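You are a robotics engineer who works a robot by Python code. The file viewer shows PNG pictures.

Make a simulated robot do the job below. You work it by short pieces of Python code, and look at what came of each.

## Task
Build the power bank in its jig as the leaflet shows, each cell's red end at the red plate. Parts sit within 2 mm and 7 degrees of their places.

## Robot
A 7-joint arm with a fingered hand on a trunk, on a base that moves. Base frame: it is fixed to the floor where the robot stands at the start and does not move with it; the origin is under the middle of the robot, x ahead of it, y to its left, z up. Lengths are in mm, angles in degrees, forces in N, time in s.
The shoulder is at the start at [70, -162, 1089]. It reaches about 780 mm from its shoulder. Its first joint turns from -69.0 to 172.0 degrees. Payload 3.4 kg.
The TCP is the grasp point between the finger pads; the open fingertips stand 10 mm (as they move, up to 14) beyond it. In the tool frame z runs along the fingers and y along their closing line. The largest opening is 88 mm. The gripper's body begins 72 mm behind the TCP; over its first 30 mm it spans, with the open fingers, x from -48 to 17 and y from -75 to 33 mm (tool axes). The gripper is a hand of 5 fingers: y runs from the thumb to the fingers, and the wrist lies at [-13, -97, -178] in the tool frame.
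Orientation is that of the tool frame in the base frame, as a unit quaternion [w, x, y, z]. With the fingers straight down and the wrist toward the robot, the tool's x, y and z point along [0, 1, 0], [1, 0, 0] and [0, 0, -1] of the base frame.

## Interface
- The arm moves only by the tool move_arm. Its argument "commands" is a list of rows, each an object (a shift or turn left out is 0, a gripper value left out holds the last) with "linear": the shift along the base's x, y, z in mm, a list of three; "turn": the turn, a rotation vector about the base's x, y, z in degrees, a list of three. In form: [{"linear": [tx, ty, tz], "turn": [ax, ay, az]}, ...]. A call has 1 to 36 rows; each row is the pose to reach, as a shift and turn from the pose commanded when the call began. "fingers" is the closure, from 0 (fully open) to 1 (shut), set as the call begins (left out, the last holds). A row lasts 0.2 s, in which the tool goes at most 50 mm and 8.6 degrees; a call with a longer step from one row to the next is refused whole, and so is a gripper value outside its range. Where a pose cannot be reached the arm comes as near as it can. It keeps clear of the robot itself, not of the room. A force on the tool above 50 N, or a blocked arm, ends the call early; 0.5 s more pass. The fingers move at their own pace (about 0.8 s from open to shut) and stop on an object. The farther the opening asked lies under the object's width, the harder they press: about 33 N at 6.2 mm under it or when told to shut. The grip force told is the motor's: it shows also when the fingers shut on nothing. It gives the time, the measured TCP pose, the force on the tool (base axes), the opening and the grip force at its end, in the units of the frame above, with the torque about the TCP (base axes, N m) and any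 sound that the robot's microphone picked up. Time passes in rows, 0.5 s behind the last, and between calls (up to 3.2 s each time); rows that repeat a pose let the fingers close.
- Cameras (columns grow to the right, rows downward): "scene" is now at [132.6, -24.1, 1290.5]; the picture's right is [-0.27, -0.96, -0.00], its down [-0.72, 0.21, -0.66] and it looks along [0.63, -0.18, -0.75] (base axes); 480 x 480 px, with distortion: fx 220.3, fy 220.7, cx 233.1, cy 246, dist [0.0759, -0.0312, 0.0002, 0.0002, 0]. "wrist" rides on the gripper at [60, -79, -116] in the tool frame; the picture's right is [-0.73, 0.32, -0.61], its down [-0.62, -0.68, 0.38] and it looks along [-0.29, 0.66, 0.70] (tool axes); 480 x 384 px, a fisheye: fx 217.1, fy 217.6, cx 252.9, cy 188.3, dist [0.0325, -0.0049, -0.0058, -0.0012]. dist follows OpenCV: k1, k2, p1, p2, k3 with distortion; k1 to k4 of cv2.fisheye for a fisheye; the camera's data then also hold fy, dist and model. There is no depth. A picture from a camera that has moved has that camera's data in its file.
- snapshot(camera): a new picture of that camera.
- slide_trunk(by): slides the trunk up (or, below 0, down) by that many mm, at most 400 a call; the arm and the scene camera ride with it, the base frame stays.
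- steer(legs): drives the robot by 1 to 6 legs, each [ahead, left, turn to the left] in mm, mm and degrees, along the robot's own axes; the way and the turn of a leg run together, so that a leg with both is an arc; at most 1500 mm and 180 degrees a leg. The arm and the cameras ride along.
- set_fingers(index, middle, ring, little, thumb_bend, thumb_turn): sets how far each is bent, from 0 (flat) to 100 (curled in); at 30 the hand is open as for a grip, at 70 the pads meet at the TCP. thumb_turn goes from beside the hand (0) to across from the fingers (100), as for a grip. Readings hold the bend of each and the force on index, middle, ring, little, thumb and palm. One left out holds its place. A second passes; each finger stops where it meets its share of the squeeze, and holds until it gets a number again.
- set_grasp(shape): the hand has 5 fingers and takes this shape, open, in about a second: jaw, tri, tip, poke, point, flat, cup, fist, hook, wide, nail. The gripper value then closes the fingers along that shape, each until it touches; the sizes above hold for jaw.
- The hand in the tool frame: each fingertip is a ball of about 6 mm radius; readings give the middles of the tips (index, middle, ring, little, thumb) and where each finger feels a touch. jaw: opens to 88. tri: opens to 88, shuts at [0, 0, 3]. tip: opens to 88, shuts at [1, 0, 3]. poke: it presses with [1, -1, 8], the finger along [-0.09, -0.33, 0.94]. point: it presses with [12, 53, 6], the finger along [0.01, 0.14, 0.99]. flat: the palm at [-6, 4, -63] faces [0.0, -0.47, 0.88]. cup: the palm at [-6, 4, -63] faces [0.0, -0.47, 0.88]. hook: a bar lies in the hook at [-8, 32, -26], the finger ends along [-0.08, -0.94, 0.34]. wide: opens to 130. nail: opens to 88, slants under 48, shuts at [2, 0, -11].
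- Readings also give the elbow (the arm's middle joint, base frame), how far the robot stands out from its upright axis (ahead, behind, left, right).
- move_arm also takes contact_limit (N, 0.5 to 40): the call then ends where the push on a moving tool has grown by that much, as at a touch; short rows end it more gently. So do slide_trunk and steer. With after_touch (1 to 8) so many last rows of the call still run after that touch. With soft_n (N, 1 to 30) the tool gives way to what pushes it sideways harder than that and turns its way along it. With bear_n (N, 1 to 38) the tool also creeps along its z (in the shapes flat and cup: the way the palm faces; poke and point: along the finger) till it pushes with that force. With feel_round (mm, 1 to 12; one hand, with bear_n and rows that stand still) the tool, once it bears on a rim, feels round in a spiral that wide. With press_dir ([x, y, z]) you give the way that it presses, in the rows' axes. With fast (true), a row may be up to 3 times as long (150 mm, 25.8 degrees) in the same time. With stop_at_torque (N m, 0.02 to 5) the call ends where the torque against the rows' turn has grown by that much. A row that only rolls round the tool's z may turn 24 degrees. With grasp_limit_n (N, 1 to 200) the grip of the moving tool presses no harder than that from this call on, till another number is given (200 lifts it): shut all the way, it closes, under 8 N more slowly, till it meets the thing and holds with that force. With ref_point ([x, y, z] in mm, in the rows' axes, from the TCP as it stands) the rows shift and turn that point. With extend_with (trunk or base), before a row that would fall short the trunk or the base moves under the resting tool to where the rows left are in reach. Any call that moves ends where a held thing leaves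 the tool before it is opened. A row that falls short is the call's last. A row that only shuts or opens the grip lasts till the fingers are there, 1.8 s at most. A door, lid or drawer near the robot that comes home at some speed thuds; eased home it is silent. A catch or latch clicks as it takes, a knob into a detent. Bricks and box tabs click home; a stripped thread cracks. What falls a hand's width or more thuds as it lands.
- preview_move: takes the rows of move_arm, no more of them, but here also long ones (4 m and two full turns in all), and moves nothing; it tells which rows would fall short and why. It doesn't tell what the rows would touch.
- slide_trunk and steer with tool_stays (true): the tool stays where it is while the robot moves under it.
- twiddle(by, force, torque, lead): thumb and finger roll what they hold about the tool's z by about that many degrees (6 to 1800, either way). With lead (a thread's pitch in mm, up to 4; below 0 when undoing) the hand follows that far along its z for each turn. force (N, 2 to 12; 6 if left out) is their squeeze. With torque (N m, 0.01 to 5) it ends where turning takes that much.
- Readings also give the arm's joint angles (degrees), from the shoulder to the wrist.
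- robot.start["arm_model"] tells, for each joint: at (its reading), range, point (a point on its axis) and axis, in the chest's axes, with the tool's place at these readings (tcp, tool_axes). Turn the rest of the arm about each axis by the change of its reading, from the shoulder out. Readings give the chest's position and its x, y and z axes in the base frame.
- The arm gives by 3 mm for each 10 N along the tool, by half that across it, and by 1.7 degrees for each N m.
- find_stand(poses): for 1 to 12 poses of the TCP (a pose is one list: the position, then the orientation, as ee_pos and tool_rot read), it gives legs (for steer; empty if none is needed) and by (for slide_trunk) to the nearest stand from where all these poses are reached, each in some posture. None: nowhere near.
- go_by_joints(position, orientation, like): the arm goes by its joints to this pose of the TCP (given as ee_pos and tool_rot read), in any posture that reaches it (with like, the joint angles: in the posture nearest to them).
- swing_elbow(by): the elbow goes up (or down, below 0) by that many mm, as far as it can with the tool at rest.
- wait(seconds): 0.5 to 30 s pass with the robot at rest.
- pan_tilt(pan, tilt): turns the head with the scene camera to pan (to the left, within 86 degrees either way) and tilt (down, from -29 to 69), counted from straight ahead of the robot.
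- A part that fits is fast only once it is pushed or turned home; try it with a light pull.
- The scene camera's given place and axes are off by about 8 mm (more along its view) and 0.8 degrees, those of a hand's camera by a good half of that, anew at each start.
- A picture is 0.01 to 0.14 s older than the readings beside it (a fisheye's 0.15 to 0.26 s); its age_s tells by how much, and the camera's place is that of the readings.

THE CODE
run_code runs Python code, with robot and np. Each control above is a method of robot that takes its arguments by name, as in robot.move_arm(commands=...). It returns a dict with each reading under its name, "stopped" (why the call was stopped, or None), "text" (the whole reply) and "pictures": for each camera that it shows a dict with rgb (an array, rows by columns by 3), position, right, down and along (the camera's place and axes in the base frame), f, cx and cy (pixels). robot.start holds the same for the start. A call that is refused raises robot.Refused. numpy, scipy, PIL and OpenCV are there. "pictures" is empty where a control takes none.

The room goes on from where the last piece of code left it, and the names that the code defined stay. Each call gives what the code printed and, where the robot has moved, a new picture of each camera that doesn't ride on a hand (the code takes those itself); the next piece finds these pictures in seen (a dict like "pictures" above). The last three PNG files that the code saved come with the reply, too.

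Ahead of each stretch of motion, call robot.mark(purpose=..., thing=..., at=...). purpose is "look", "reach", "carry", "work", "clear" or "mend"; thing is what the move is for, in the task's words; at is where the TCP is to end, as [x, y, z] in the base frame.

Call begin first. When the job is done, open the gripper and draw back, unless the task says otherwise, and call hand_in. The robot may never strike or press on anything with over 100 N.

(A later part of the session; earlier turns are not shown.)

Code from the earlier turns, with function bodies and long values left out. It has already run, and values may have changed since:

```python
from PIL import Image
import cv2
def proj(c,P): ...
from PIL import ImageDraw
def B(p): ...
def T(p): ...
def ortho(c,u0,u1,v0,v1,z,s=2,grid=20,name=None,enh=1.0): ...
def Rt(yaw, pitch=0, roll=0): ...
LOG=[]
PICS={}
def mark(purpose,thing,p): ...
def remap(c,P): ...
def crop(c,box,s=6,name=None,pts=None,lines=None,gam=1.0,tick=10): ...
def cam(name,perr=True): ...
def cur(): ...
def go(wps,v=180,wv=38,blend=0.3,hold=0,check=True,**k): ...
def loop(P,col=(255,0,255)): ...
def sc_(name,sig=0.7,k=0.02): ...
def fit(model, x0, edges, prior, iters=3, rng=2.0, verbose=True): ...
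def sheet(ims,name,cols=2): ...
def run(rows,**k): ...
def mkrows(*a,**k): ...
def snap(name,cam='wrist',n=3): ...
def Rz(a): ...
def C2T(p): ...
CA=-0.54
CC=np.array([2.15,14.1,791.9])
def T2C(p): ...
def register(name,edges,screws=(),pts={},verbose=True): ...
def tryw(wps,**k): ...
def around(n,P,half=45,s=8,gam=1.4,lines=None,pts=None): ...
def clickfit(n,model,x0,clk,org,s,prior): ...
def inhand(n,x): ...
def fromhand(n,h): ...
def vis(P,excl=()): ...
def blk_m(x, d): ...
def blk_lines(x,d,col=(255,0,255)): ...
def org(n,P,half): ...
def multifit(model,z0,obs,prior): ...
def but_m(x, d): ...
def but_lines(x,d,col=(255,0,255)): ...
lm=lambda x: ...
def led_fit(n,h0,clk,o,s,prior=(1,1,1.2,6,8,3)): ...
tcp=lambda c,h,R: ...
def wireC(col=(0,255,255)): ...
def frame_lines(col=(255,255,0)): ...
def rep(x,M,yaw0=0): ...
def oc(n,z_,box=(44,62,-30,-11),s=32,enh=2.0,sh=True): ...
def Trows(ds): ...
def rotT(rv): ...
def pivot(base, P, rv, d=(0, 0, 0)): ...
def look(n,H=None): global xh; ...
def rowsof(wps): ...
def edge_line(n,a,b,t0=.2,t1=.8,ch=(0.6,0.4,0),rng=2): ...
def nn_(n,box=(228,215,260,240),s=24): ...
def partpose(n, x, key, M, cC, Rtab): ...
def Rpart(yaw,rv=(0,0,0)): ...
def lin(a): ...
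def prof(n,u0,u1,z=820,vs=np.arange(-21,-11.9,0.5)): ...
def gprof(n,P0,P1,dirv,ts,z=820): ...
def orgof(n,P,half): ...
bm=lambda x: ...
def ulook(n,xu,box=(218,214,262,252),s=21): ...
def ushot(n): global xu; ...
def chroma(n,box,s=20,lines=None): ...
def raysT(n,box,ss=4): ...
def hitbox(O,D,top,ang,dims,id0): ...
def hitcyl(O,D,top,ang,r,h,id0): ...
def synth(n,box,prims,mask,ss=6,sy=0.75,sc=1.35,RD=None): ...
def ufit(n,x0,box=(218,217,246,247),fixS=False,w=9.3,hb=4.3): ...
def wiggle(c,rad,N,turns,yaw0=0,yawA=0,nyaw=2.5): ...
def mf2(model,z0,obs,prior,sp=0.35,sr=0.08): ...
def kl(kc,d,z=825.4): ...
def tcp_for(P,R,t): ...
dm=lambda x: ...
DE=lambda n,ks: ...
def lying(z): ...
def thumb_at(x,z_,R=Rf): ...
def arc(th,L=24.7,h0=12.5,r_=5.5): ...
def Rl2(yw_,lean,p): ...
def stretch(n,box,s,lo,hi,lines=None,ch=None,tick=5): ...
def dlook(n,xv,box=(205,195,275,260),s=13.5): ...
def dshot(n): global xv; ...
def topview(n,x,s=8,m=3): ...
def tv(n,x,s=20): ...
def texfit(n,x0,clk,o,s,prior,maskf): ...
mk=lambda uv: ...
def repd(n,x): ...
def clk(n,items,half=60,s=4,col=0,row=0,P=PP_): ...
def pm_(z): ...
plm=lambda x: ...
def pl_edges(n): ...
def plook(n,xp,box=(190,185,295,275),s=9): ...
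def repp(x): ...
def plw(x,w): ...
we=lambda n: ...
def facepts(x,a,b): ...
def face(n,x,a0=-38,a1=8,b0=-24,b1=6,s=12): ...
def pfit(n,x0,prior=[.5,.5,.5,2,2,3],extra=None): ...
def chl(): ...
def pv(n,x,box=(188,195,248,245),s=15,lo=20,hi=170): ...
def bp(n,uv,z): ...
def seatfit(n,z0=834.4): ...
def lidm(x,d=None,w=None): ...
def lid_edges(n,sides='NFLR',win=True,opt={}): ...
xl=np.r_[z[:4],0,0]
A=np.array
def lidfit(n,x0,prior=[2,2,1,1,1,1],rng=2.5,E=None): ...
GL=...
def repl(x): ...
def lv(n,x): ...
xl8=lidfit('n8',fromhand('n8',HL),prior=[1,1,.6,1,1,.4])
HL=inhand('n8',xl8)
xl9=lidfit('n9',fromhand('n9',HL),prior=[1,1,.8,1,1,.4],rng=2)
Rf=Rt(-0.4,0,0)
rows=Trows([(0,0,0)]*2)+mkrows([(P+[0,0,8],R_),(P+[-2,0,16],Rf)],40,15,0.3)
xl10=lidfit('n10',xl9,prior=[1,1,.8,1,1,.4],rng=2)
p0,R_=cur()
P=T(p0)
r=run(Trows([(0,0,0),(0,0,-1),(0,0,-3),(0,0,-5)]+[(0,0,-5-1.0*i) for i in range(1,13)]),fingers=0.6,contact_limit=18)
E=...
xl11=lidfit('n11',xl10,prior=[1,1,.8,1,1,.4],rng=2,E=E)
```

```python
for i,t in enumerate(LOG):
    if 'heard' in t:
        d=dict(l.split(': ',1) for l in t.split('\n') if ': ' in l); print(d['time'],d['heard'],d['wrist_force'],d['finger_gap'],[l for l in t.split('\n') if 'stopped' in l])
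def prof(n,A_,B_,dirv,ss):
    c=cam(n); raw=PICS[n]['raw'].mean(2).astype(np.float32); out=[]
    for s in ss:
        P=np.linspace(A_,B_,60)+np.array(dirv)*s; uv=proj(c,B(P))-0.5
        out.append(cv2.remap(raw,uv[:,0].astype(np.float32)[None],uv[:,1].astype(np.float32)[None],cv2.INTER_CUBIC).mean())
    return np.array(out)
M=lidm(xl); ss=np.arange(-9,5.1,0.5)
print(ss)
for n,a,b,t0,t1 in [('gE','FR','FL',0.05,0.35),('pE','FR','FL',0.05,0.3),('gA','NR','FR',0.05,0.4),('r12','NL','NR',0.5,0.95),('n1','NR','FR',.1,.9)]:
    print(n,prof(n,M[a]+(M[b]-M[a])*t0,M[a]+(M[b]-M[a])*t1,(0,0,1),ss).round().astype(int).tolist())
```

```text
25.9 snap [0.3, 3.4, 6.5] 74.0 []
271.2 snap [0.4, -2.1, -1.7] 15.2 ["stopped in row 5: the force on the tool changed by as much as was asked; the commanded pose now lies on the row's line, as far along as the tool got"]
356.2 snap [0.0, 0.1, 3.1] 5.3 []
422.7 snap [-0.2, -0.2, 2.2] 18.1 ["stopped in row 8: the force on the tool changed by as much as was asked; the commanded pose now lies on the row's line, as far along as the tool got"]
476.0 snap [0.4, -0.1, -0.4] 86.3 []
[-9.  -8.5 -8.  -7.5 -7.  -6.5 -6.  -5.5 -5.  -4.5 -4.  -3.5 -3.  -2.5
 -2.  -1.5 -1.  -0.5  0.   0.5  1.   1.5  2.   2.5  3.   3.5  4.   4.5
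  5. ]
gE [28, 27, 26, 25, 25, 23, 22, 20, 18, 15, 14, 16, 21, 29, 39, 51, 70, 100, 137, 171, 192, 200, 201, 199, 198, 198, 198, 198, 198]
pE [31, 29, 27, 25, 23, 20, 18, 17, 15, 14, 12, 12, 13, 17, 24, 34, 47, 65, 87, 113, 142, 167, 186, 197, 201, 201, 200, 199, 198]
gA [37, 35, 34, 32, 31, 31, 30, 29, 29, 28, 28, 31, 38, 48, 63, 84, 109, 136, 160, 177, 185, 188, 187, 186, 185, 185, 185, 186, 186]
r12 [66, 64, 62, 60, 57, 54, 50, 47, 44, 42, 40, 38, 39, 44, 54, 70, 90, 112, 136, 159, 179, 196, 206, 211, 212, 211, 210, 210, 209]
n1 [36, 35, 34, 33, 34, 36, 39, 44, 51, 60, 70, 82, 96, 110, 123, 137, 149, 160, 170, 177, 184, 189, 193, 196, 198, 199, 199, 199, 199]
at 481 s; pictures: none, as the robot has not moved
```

```python
ss=np.arange(-8,12.1,1.0); print(ss)
for n in ['n7','n8','n9','n10','n11']:
    print(n,T2C(T(cam(n)['position'])).round(0))
    for u0,u1 in ((-60,-30),(40,60)):
        print('   ',u0,prof(n,C2T([u0,-39,836.5]),C2T([u1,-39,836.5]),(0,0,1),ss).round().astype(int).tolist())
circ=lambda c,r,z,col:loop([C2T([c[0]+r*np.cos(a),c[1]+r*np.sin(a),z]) for a in np.linspace(0,2*np.pi,16,endpoint=False)],col)
sheet([around(n,C2T([42,-19.2,839]),14,30,gam=1.0,lines=L) for n in ('n9','n11') for L in (None,circ((42,-19.2),3.9,839.9,(255,0,255))+circ((42,-19.2),3.5,838.5,(0,255,255)))],'a.png',2)
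```

```text
[-8. -7. -6. -5. -4. -3. -2. -1.  0.  1.  2.  3.  4.  5.  6.  7.  8.  9.
 10. 11. 12.]
n7 [-48. -75. 962.]
    -60 [150, 150, 150, 151, 152, 154, 153, 148, 140, 132, 125, 118, 106, 86, 58, 33, 26, 45, 81, 118, 149]
    40 [169, 170, 170, 171, 172, 173, 173, 173, 172, 171, 167, 160, 148, 129, 105, 83, 69, 70, 87, 115, 147]
n8 [-49. -76. 961.]
    -60 [138, 139, 139, 140, 141, 142, 140, 133, 122, 109, 99, 97, 104, 118, 135, 151, 162, 166, 166, 166, 165]
    40 [157, 157, 158, 159, 159, 158, 155, 150, 141, 133, 128, 128, 136, 149, 166, 182, 194, 201, 205, 205, 206]
n9 [-48. -76. 957.]
    -60 [140, 141, 141, 141, 142, 144, 144, 139, 132, 127, 131, 143, 156, 166, 170, 170, 170, 169, 169, 169, 169]
    40 [159, 160, 160, 160, 161, 162, 162, 161, 159, 159, 163, 173, 185, 196, 204, 207, 208, 208, 208, 207, 203]
n10 [-59. -74. 969.]
    -60 [153, 153, 154, 155, 156, 156, 153, 147, 139, 133, 133, 141, 154, 166, 175, 179, 180, 180, 179, 179, 179]
    40 [171, 172, 172, 173, 173, 174, 174, 175, 177, 182, 190, 201, 211, 220, 225, 228, 228, 229, 229, 227, 223]
n11 [-59. -75. 962.]
    -60 [148, 148, 149, 149, 151, 152, 150, 145, 137, 132, 134, 143, 155, 165, 170, 172, 172, 172, 172, 172, 172]
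    40 [166, 167, 167, 168, 168, 168, 166, 165, 166, 172, 182, 194, 204, 213, 217, 219, 220, 219, 219, 216, 211]
at 481 s; pictures: a.png
```

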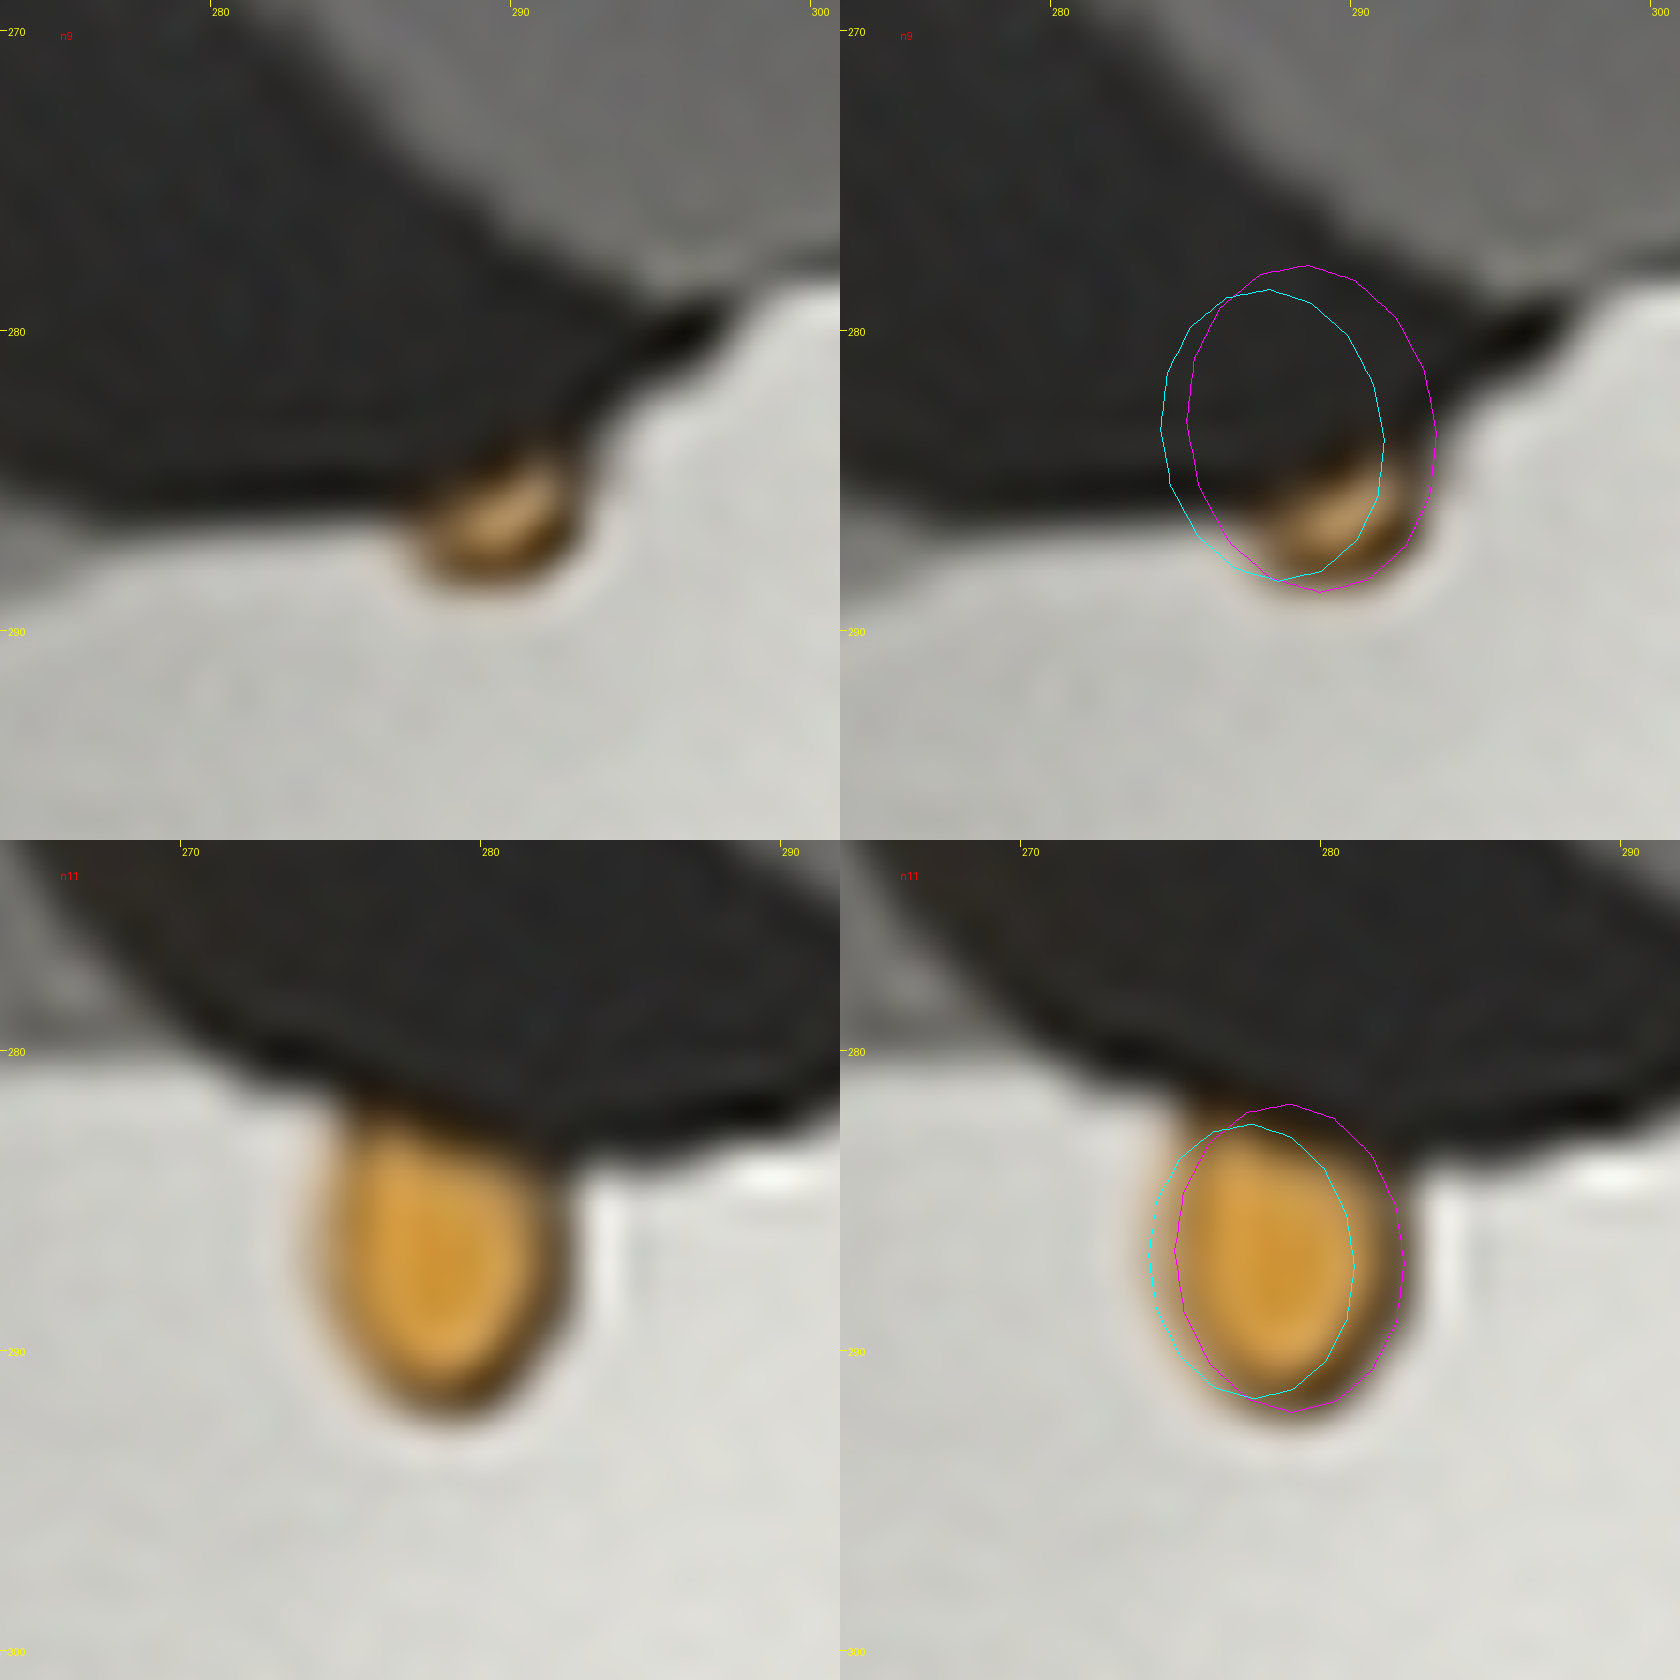

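```python
p0,R_=cur(); P=T(p0)
for tgt,Rr in [((10,-70,885),Rt(0,-20,0)),((20,-60,890),Rt(0,-15,0)),((30,-70,890),Rt(10,-20,0)),((40,-80,895),Rt(15,-15,0)),((20,-90,895),Rt(0,-5,0))]:
    w=[(P+[0,0,18],R_),(A(tgt,float),Rr)]
    cp=T(B(A(tgt,float))+Rr@A([60,-79,-116.])); th=T(B(A(tgt,float))+Rr@A([0,-50,8.]))
    print(tgt,tryw(w,v=110,wv=25),'cam',T2C(cp).round(0),'thumb',T2C(th).round(0))
print(T(A([191.9,90.5,0])))
```

```text
(10, -70, 885) (5, 'every row is in reach') cam [ -50. -198.  967.] thumb [   9. -128.  860.]
(20, -60, 890) (5, 'every row is in reach') cam [ -40. -181.  982.] thumb [  19. -120.  869.]
(30, -70, 890) (6, 'every row is in reach') cam [ -10. -207.  972.] thumb [  37. -127.  865.]
(40, -80, 895) (6, 'every row is in reach') cam [   9. -212.  987.] thumb [  51. -138.  874.]
(20, -90, 895) (6, 'every row is in reach') cam [ -40. -193. 1004.] thumb [  19. -153.  883.]
[ -68.47858748 -334.15047966    0.        ]
at 481 s; pictures: scene
```

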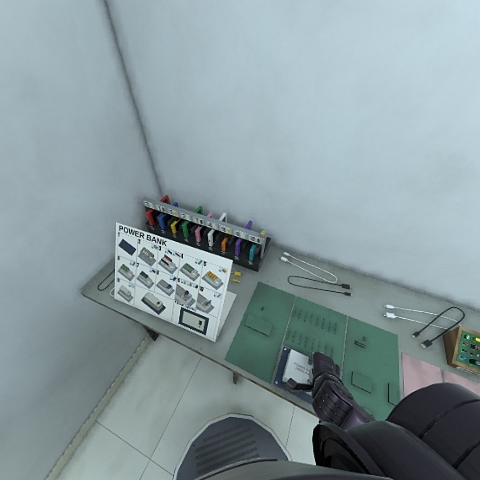

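```python
tgt=A([90,-55,900.]); Rr=Rt(8,-15,0)
w=[(P+[0,0,20],R_),(tgt,Rr)]
print(tryw(w,v=120,wv=25))
mark('clear','power bank',tgt)
r=go(w,v=120,wv=25,hold=1,fingers=0.0)
snap('n12',n=6); snap('s12','scene',n=6)
print(T2C(T(cam('n12',False)['position'])).round(0))
Image.fromarray(PICS['n12']['rgb']).resize((1440,1152),Image.LANCZOS).save('b.png')
around('s12',[2,14,830],60,12,gam=1.0).save('c.png')
```

```text
(6, 'every row is in reach')
t 483.3 [ 89.7 -55.3 900.4] yaw 8.0 p -14.8 r 0.2 F [0.1 0.  0.1] gap 80.3 gf 0.1 ff [0.0, 0.0, 0.0, 0.1, 0.0, 0.1] q [-61, 54, -31, 122, 116, 71, -52]
n12 cam-implied tool [ 90.9 -56.4 900.3] yaw 8.1 p -14.7 r 0.4 | cmd [ 90. -55. 900.] yaw 8.0 p -15.0 r 0.0
[  48. -178.  989.]
at 484 s; pictures: scene, b.png, c.png
```

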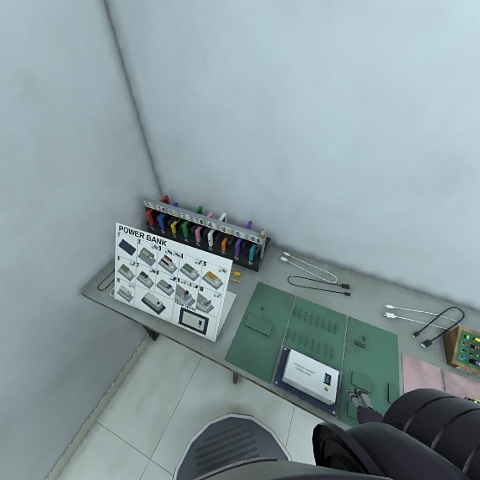

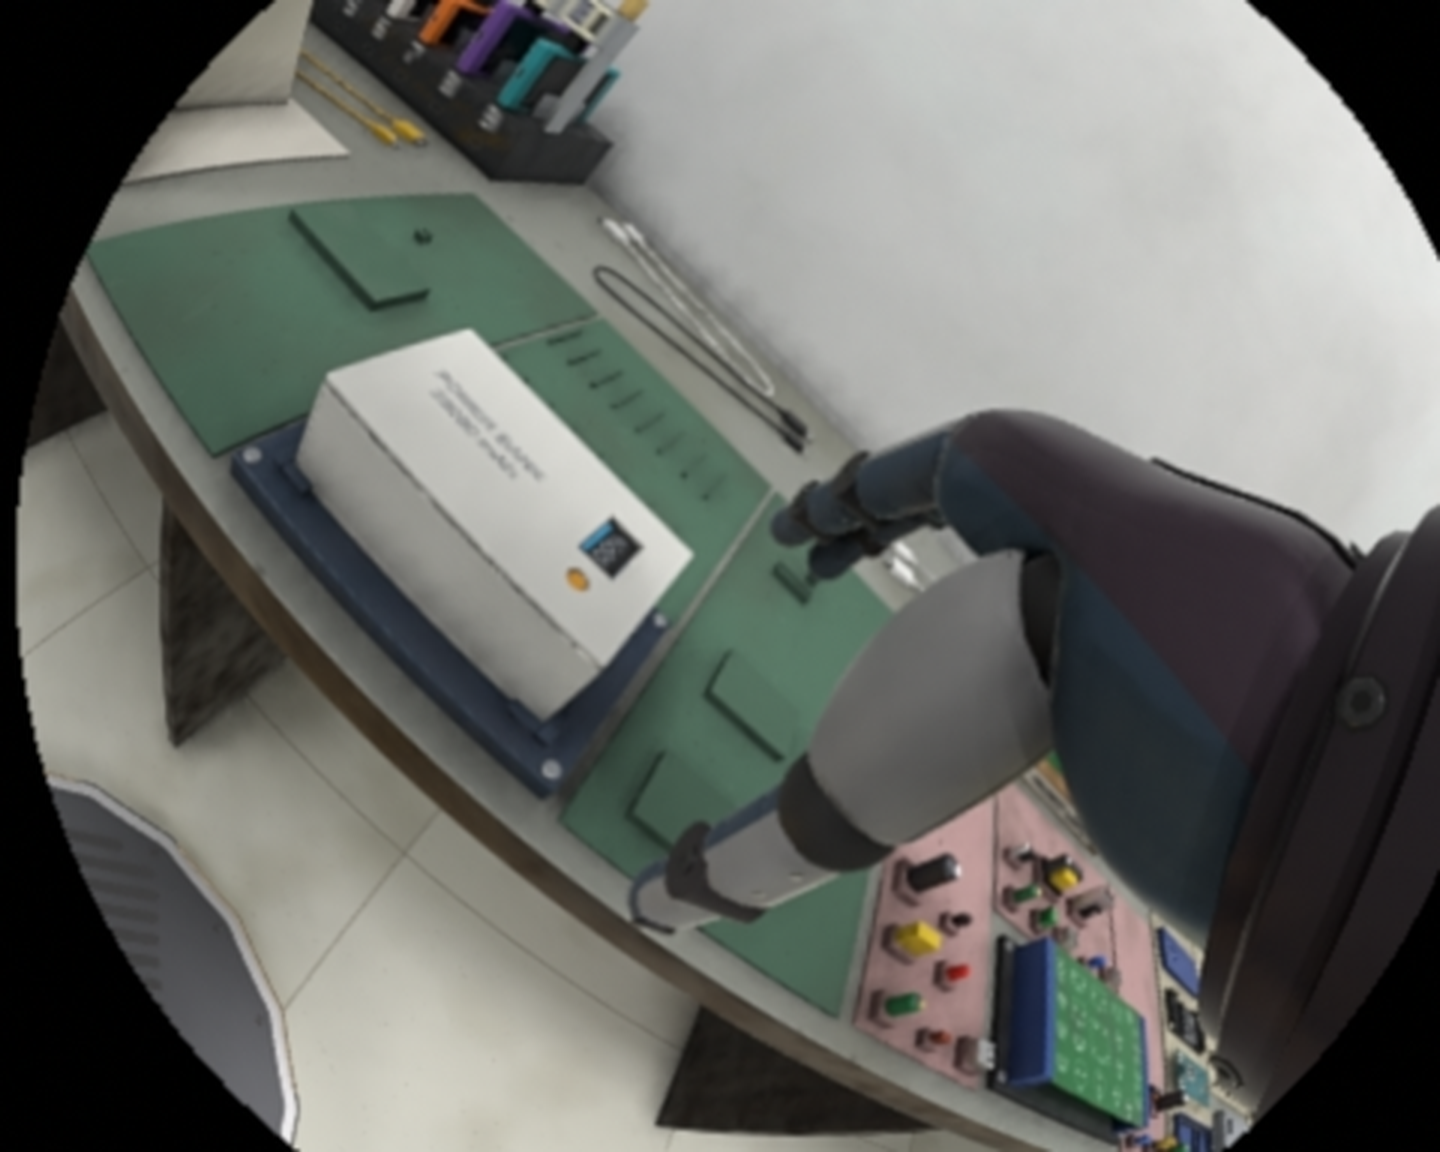

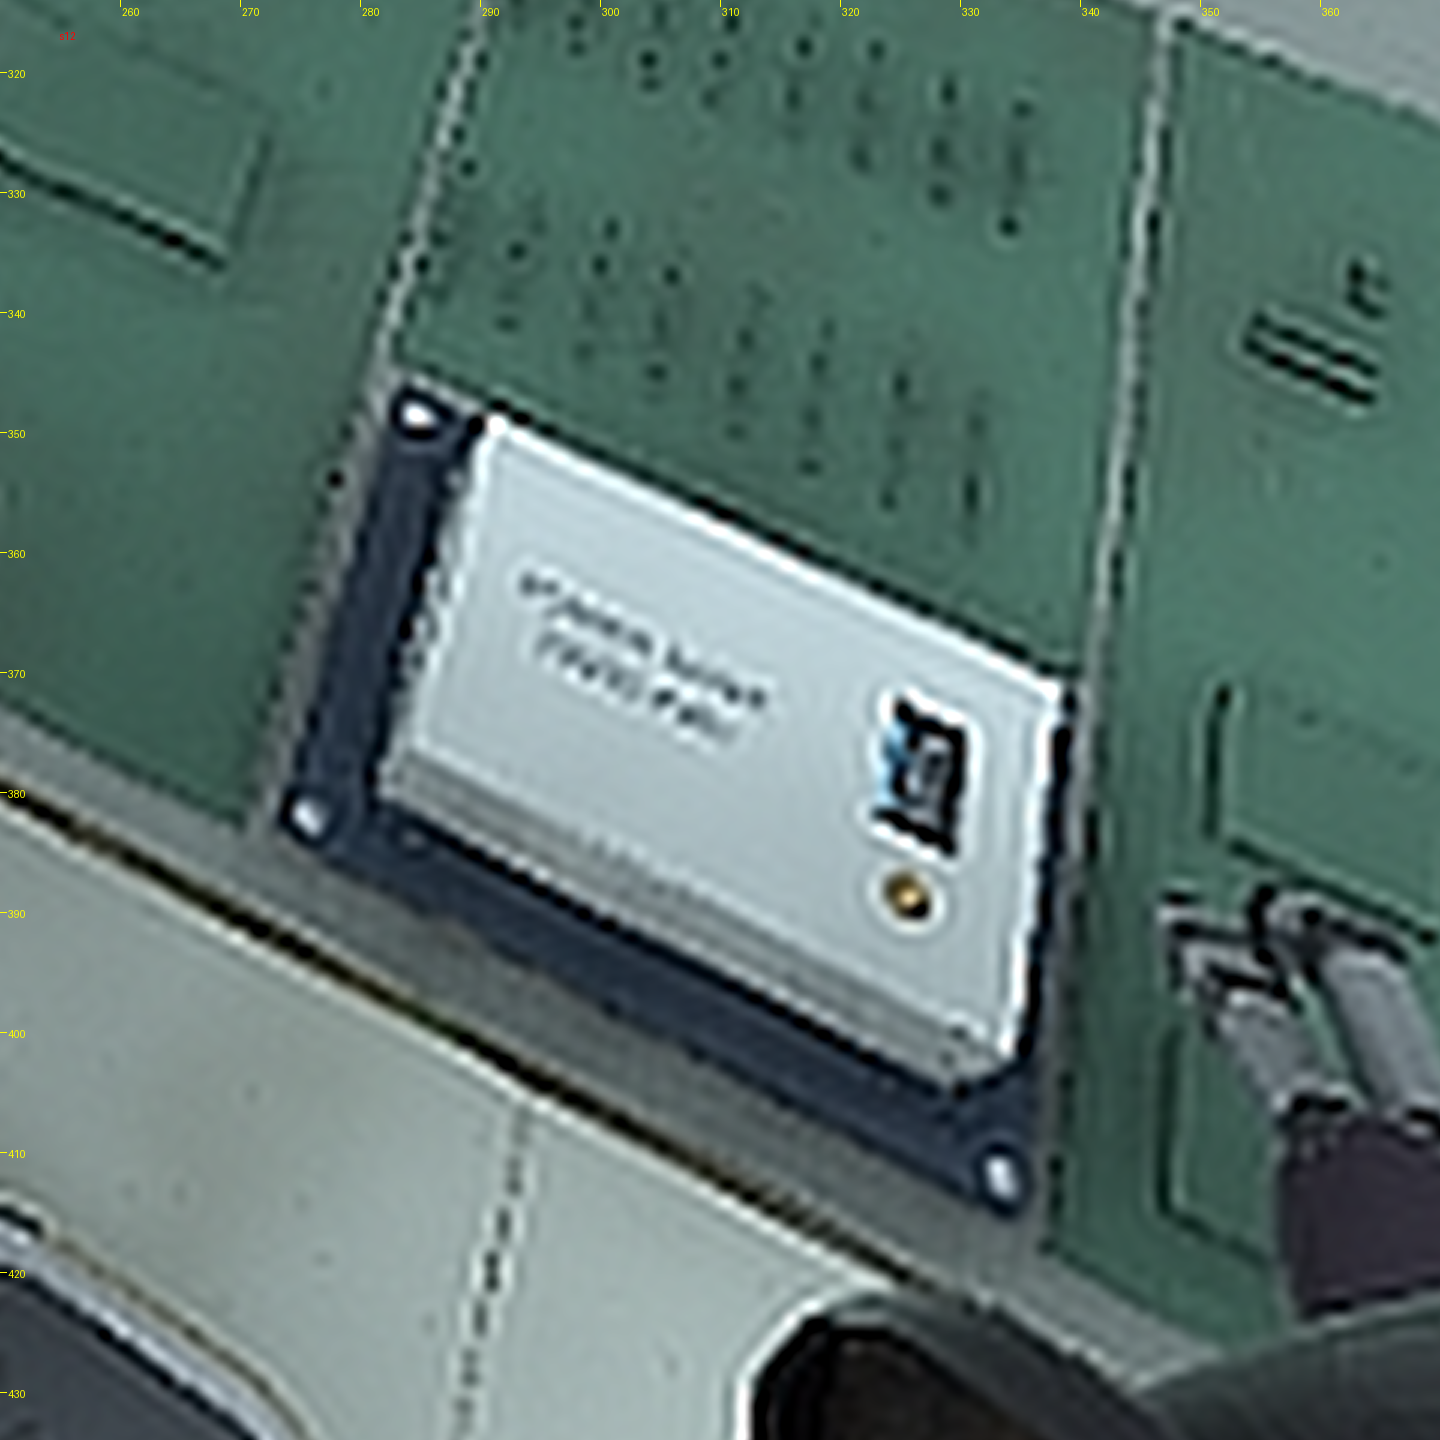

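```python
register('n12',GL,('sNR','sNL','sFR'))
x12=fit(lidm,xl11,lid_edges('n12','FLR',True)+E,[1,1,1,1,1,1],rng=1.6); repl(x12)
ss=np.arange(-6,8.1,0.5); print(ss)
for u0,u1 in ((-60,-30),(-20,20),(30,60)):
    print('   ',u0,prof('n12',C2T([u0,-39,836.5]),C2T([u1,-39,836.5]),(0,0,1),ss).round().astype(int).tolist())
# the near wall seen straight on
u,z=np.meshgrid(np.arange(-75,75,1/12),np.arange(848,812,-1/12))
Pw=B(np.stack([u,np.full_like(u,-39),z],-1)@Rz(CA).T+[CC[0],CC[1],0])
im=Image.fromarray(remap(cam('n12'),Pw)); d=ImageDraw.Draw(im)
for zz in (836.5,839.5): 
    for x0_ in (0,1740): d.line([x0_,(848-zz)*12,x0_+60,(848-zz)*12],fill=(255,0,255))
im.save('a.png')
sheet([Image.fromarray(PICS[k]['rgb'][190:480,60:480]).resize((945,652),Image.LANCZOS) for k in ('s2','s12')],'b.png',2)
crop(sc_('n12'),(70,100,245,275),8,name='c.png');
```

```text
n12 reg [-0.23 -0.03 -0.56  0.    0.04  0.02] ['sNR', 'sNL'] n 20 rms 0.27 tool [ 89.9 -56.3 900.4] yaw 8.1 p -14.7 r 0.3
fit [  2.    14.54 839.68  -0.68  -0.03  -0.24]
   [('n12', 'FL', 'FR', 14, 0.01), ('n12', 'NL', 'FL', 14, -0.1), ('n12', 'NR', 'FR', 14, -0.0), ('n12', 'wNL', 'wNR', 4, -0.39), ('n12', 'wFL', 'wFR', 4, -0.59), ('n12', 'wNL', 'wFL', 4, 0.5), ('n12', 'wNR', 'wFR', 4, 0.1), ('n11', 'NL', 'NR', 14, -0.05), ('n11', 'FL', 'FR', 14, 0.1), ('n11', 'NL', 'FL', 14, 0.0), ('n11', 'NL', 'NR', 7, 0.1), ('n11', 'NR', 'FR', 8, -0.21)]
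lid [ -0.15   0.44 839.68] ang [-0.14 -0.03 -0.24] {'NL': [-67.4, -38.7, 839.8], 'NR': [66.9, -39.0, 839.9], 'FR': [67.1, 39.6, 839.6], 'FL': [-67.2, 39.9, 839.5]}
[-6.  -5.5 -5.  -4.5 -4.  -3.5 -3.  -2.5 -2.  -1.5 -1.  -0.5  0.   0.5
  1.   1.5  2.   2.5  3.   3.5  4.   4.5  5.   5.5  6.   6.5  7.   7.5
  8. ]
    -60 [145, 145, 145, 145, 145, 146, 147, 148, 147, 145, 140, 132, 124, 117, 115, 120, 129, 142, 156, 168, 178, 184, 187, 188, 188, 188, 187, 187, 187]
    -20 [146, 146, 146, 146, 146, 147, 147, 147, 146, 143, 137, 130, 123, 119, 119, 126, 136, 150, 162, 173, 180, 185, 186, 187, 186, 186, 185, 185, 185]
    30 [143, 143, 143, 143, 143, 143, 143, 143, 142, 139, 135, 130, 125, 122, 123, 130, 139, 151, 161, 170, 176, 179, 181, 181, 180, 180, 180, 180, 180]
at 484 s; pictures: a.png, b.png, c.png
```

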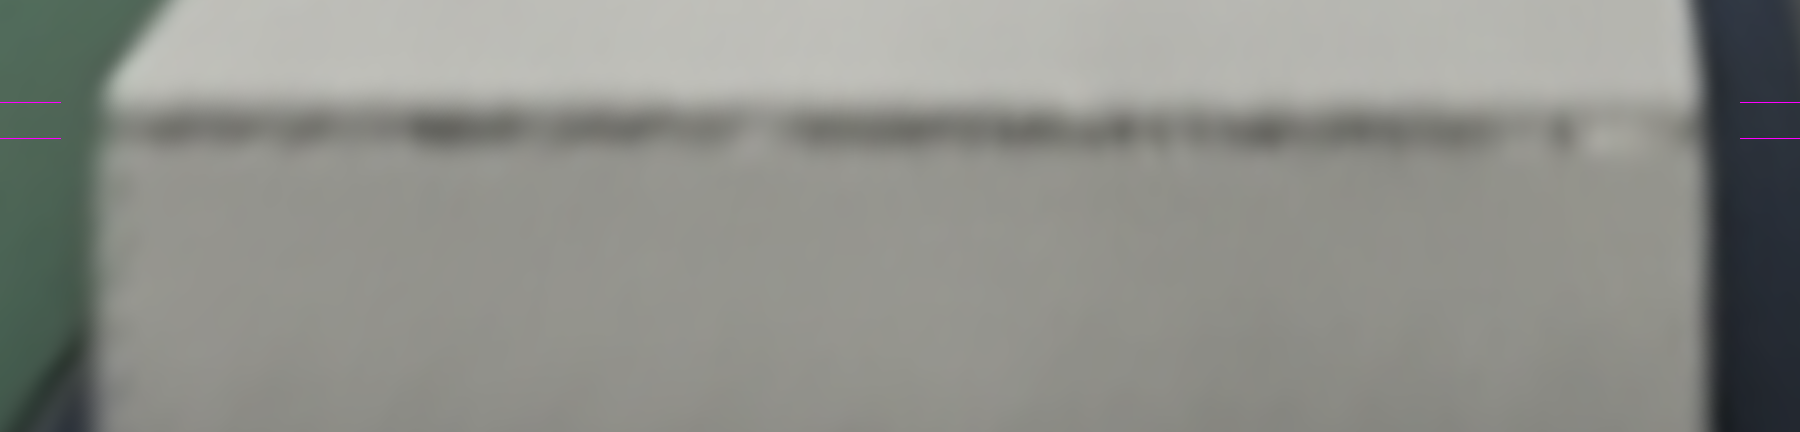

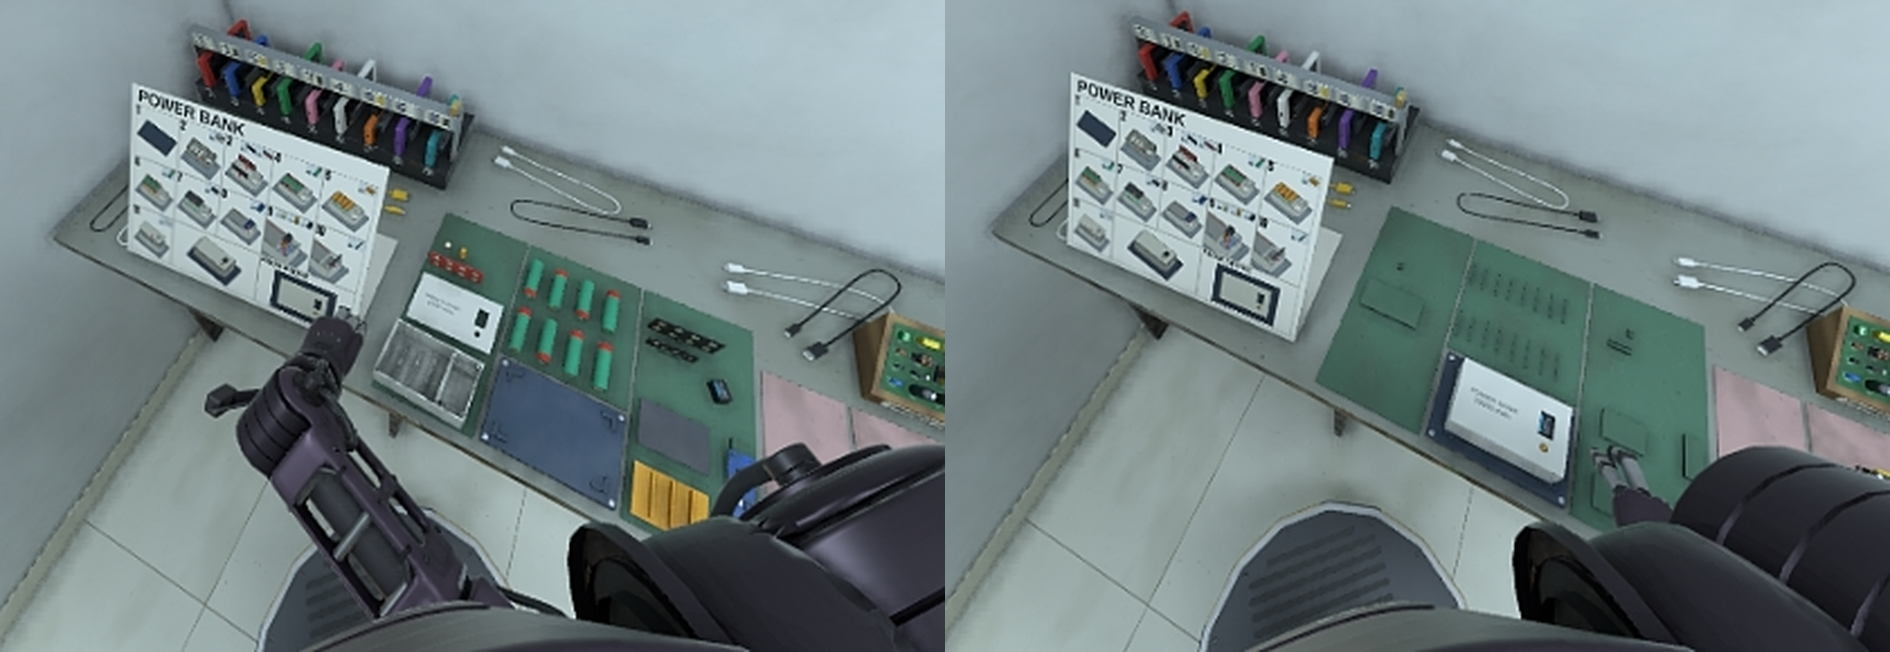

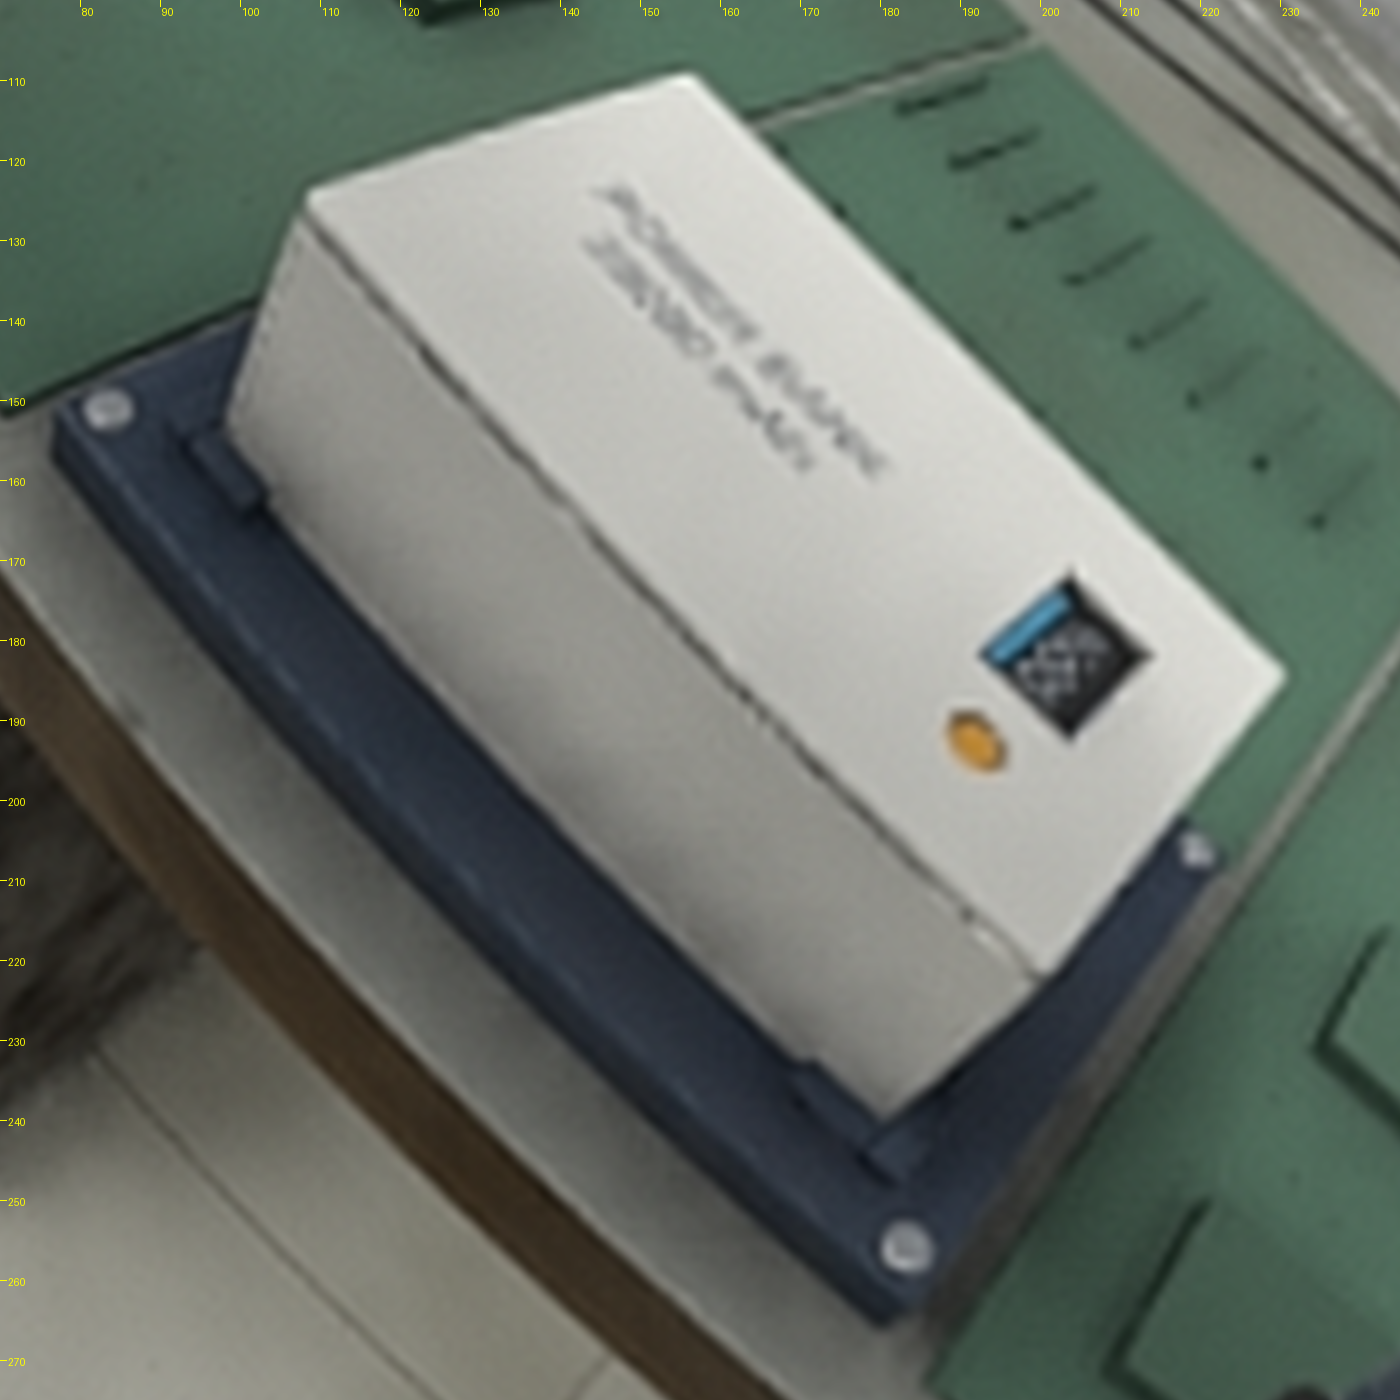

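```python
ims=[]
for n in ('n6','n9','n12'):
    for z in (789.65,792.0):
        ims.append(ortho(cam(n),-225,-115,60,150,z,s=5.5,grid=10,enh=1.8))
sheet([ims[i] for i in (0,2,4,1,3,5)],'a.png',3)
sheet([around('n9',[-128,82,788],25,18,gam=1.9),around('n12',[-128,82,788],25,18,gam=1.9)],'b.png',2)
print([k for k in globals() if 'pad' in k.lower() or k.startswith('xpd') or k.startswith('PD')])
```

```text
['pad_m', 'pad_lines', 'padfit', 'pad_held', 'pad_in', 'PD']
at 484 s; pictures: a.png, b.png
```

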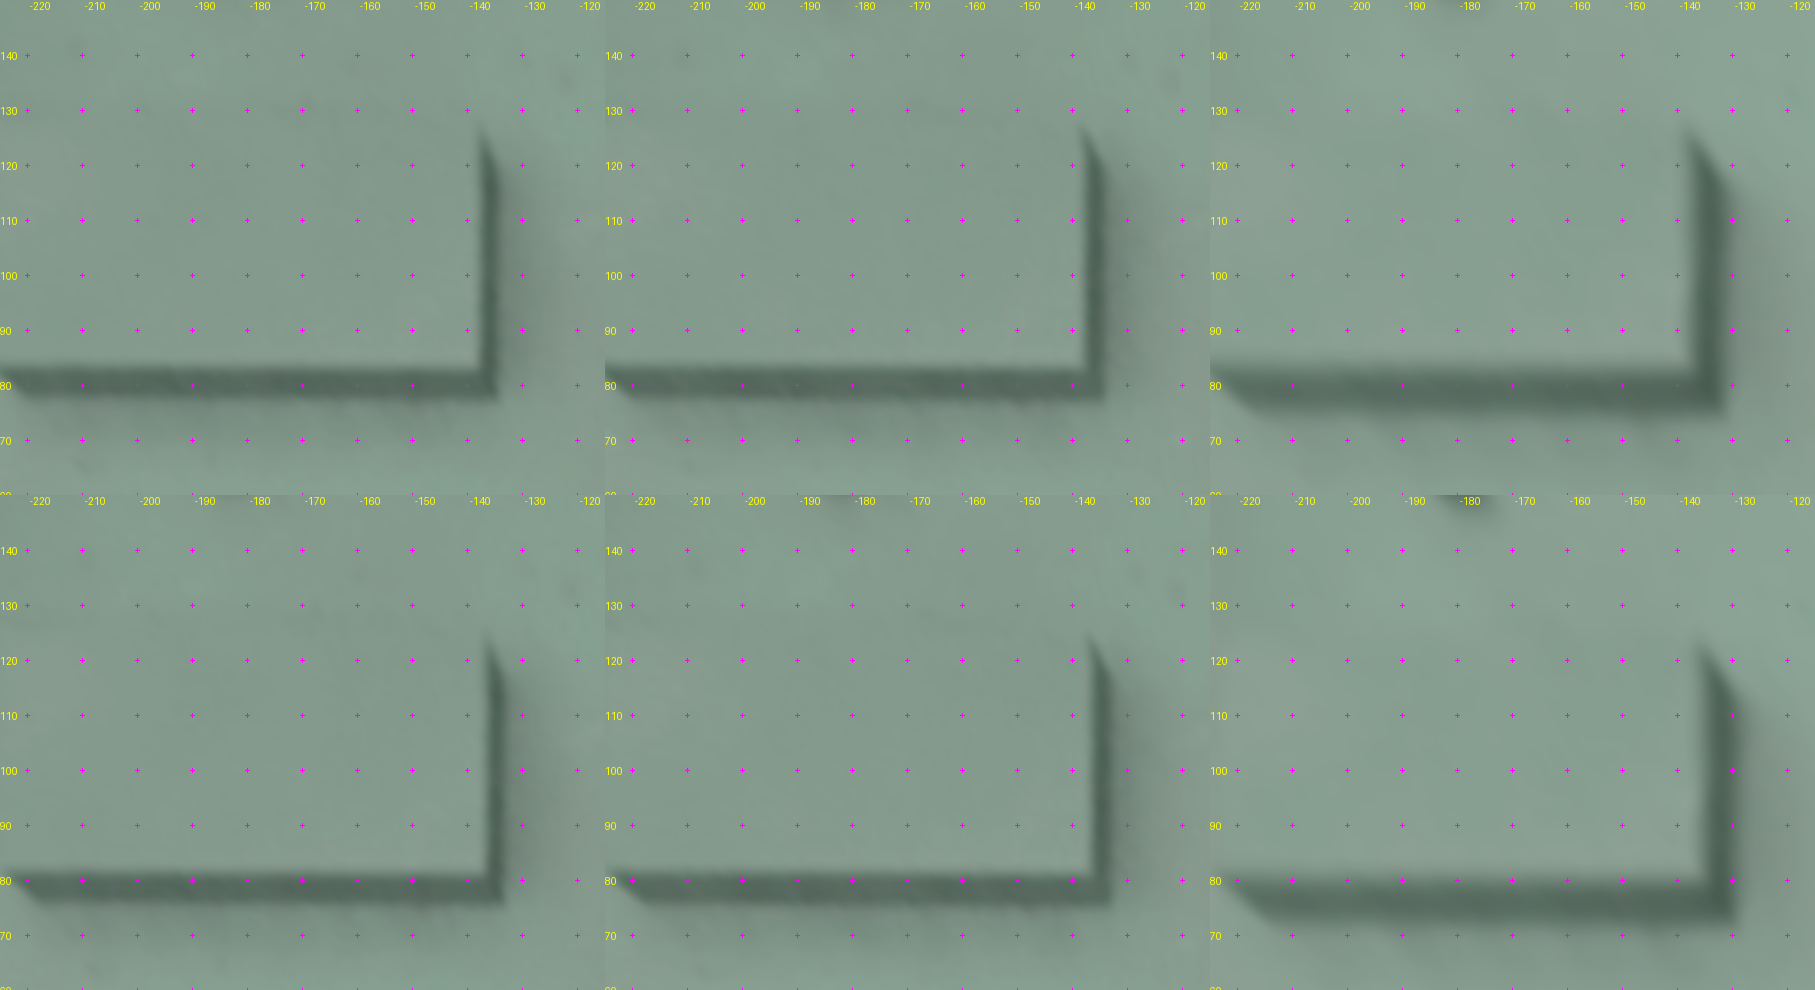

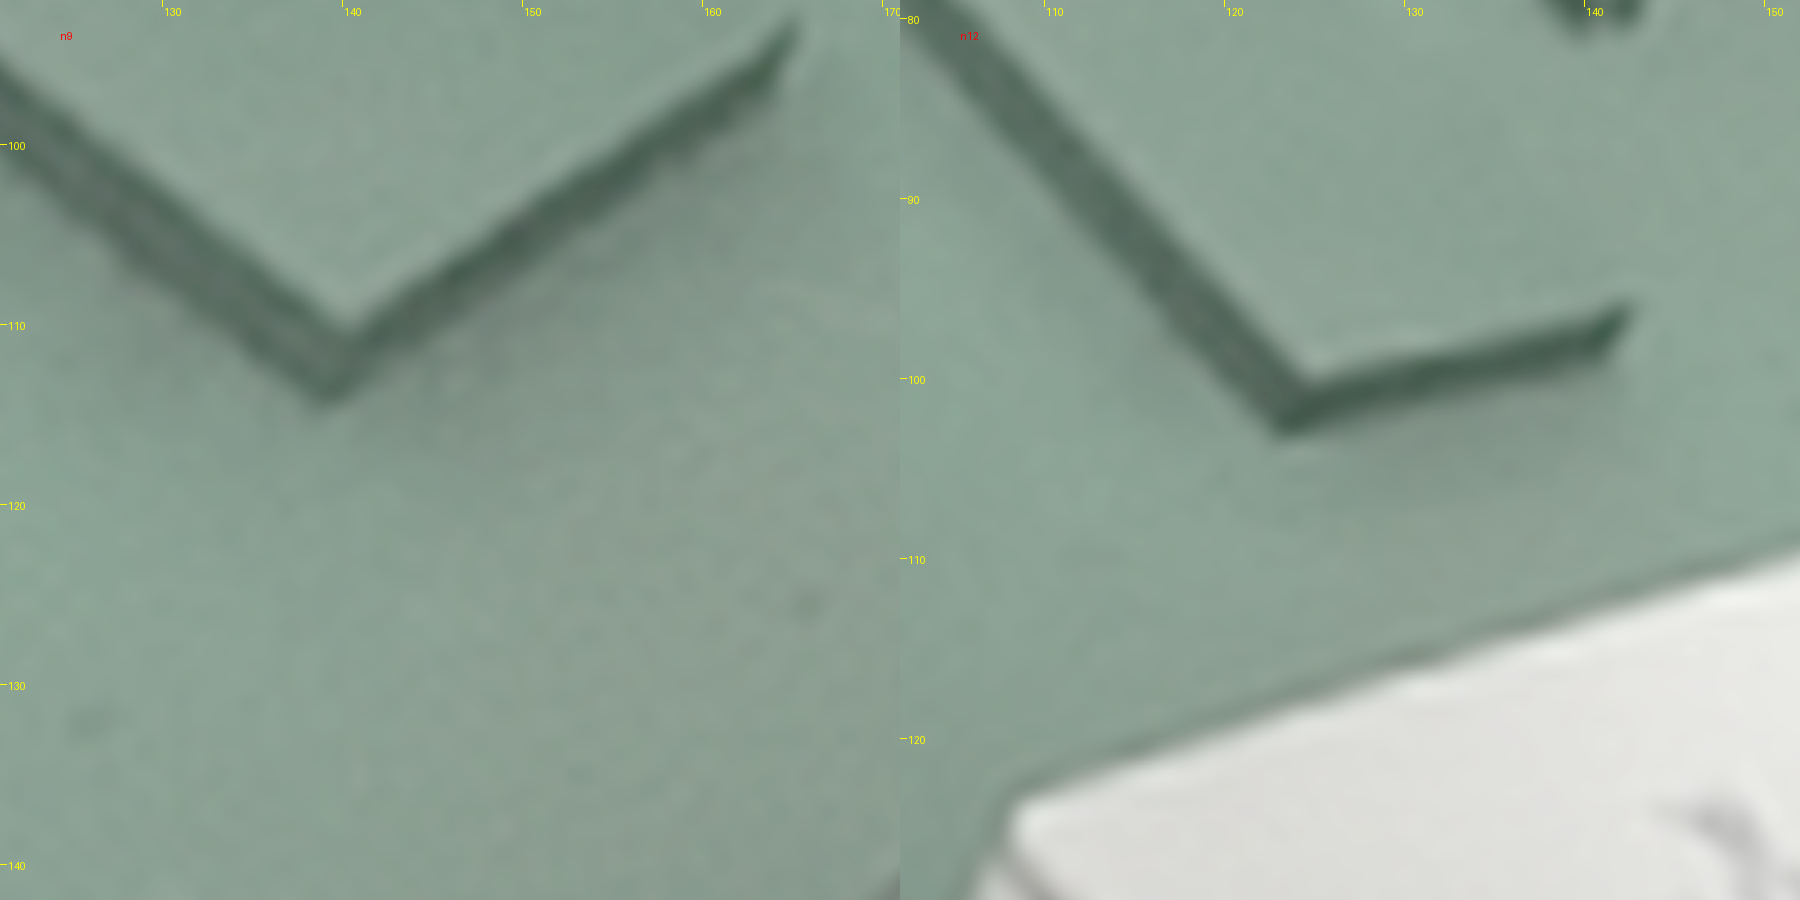

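Request:
hand_in()

```text
Handed in.
```

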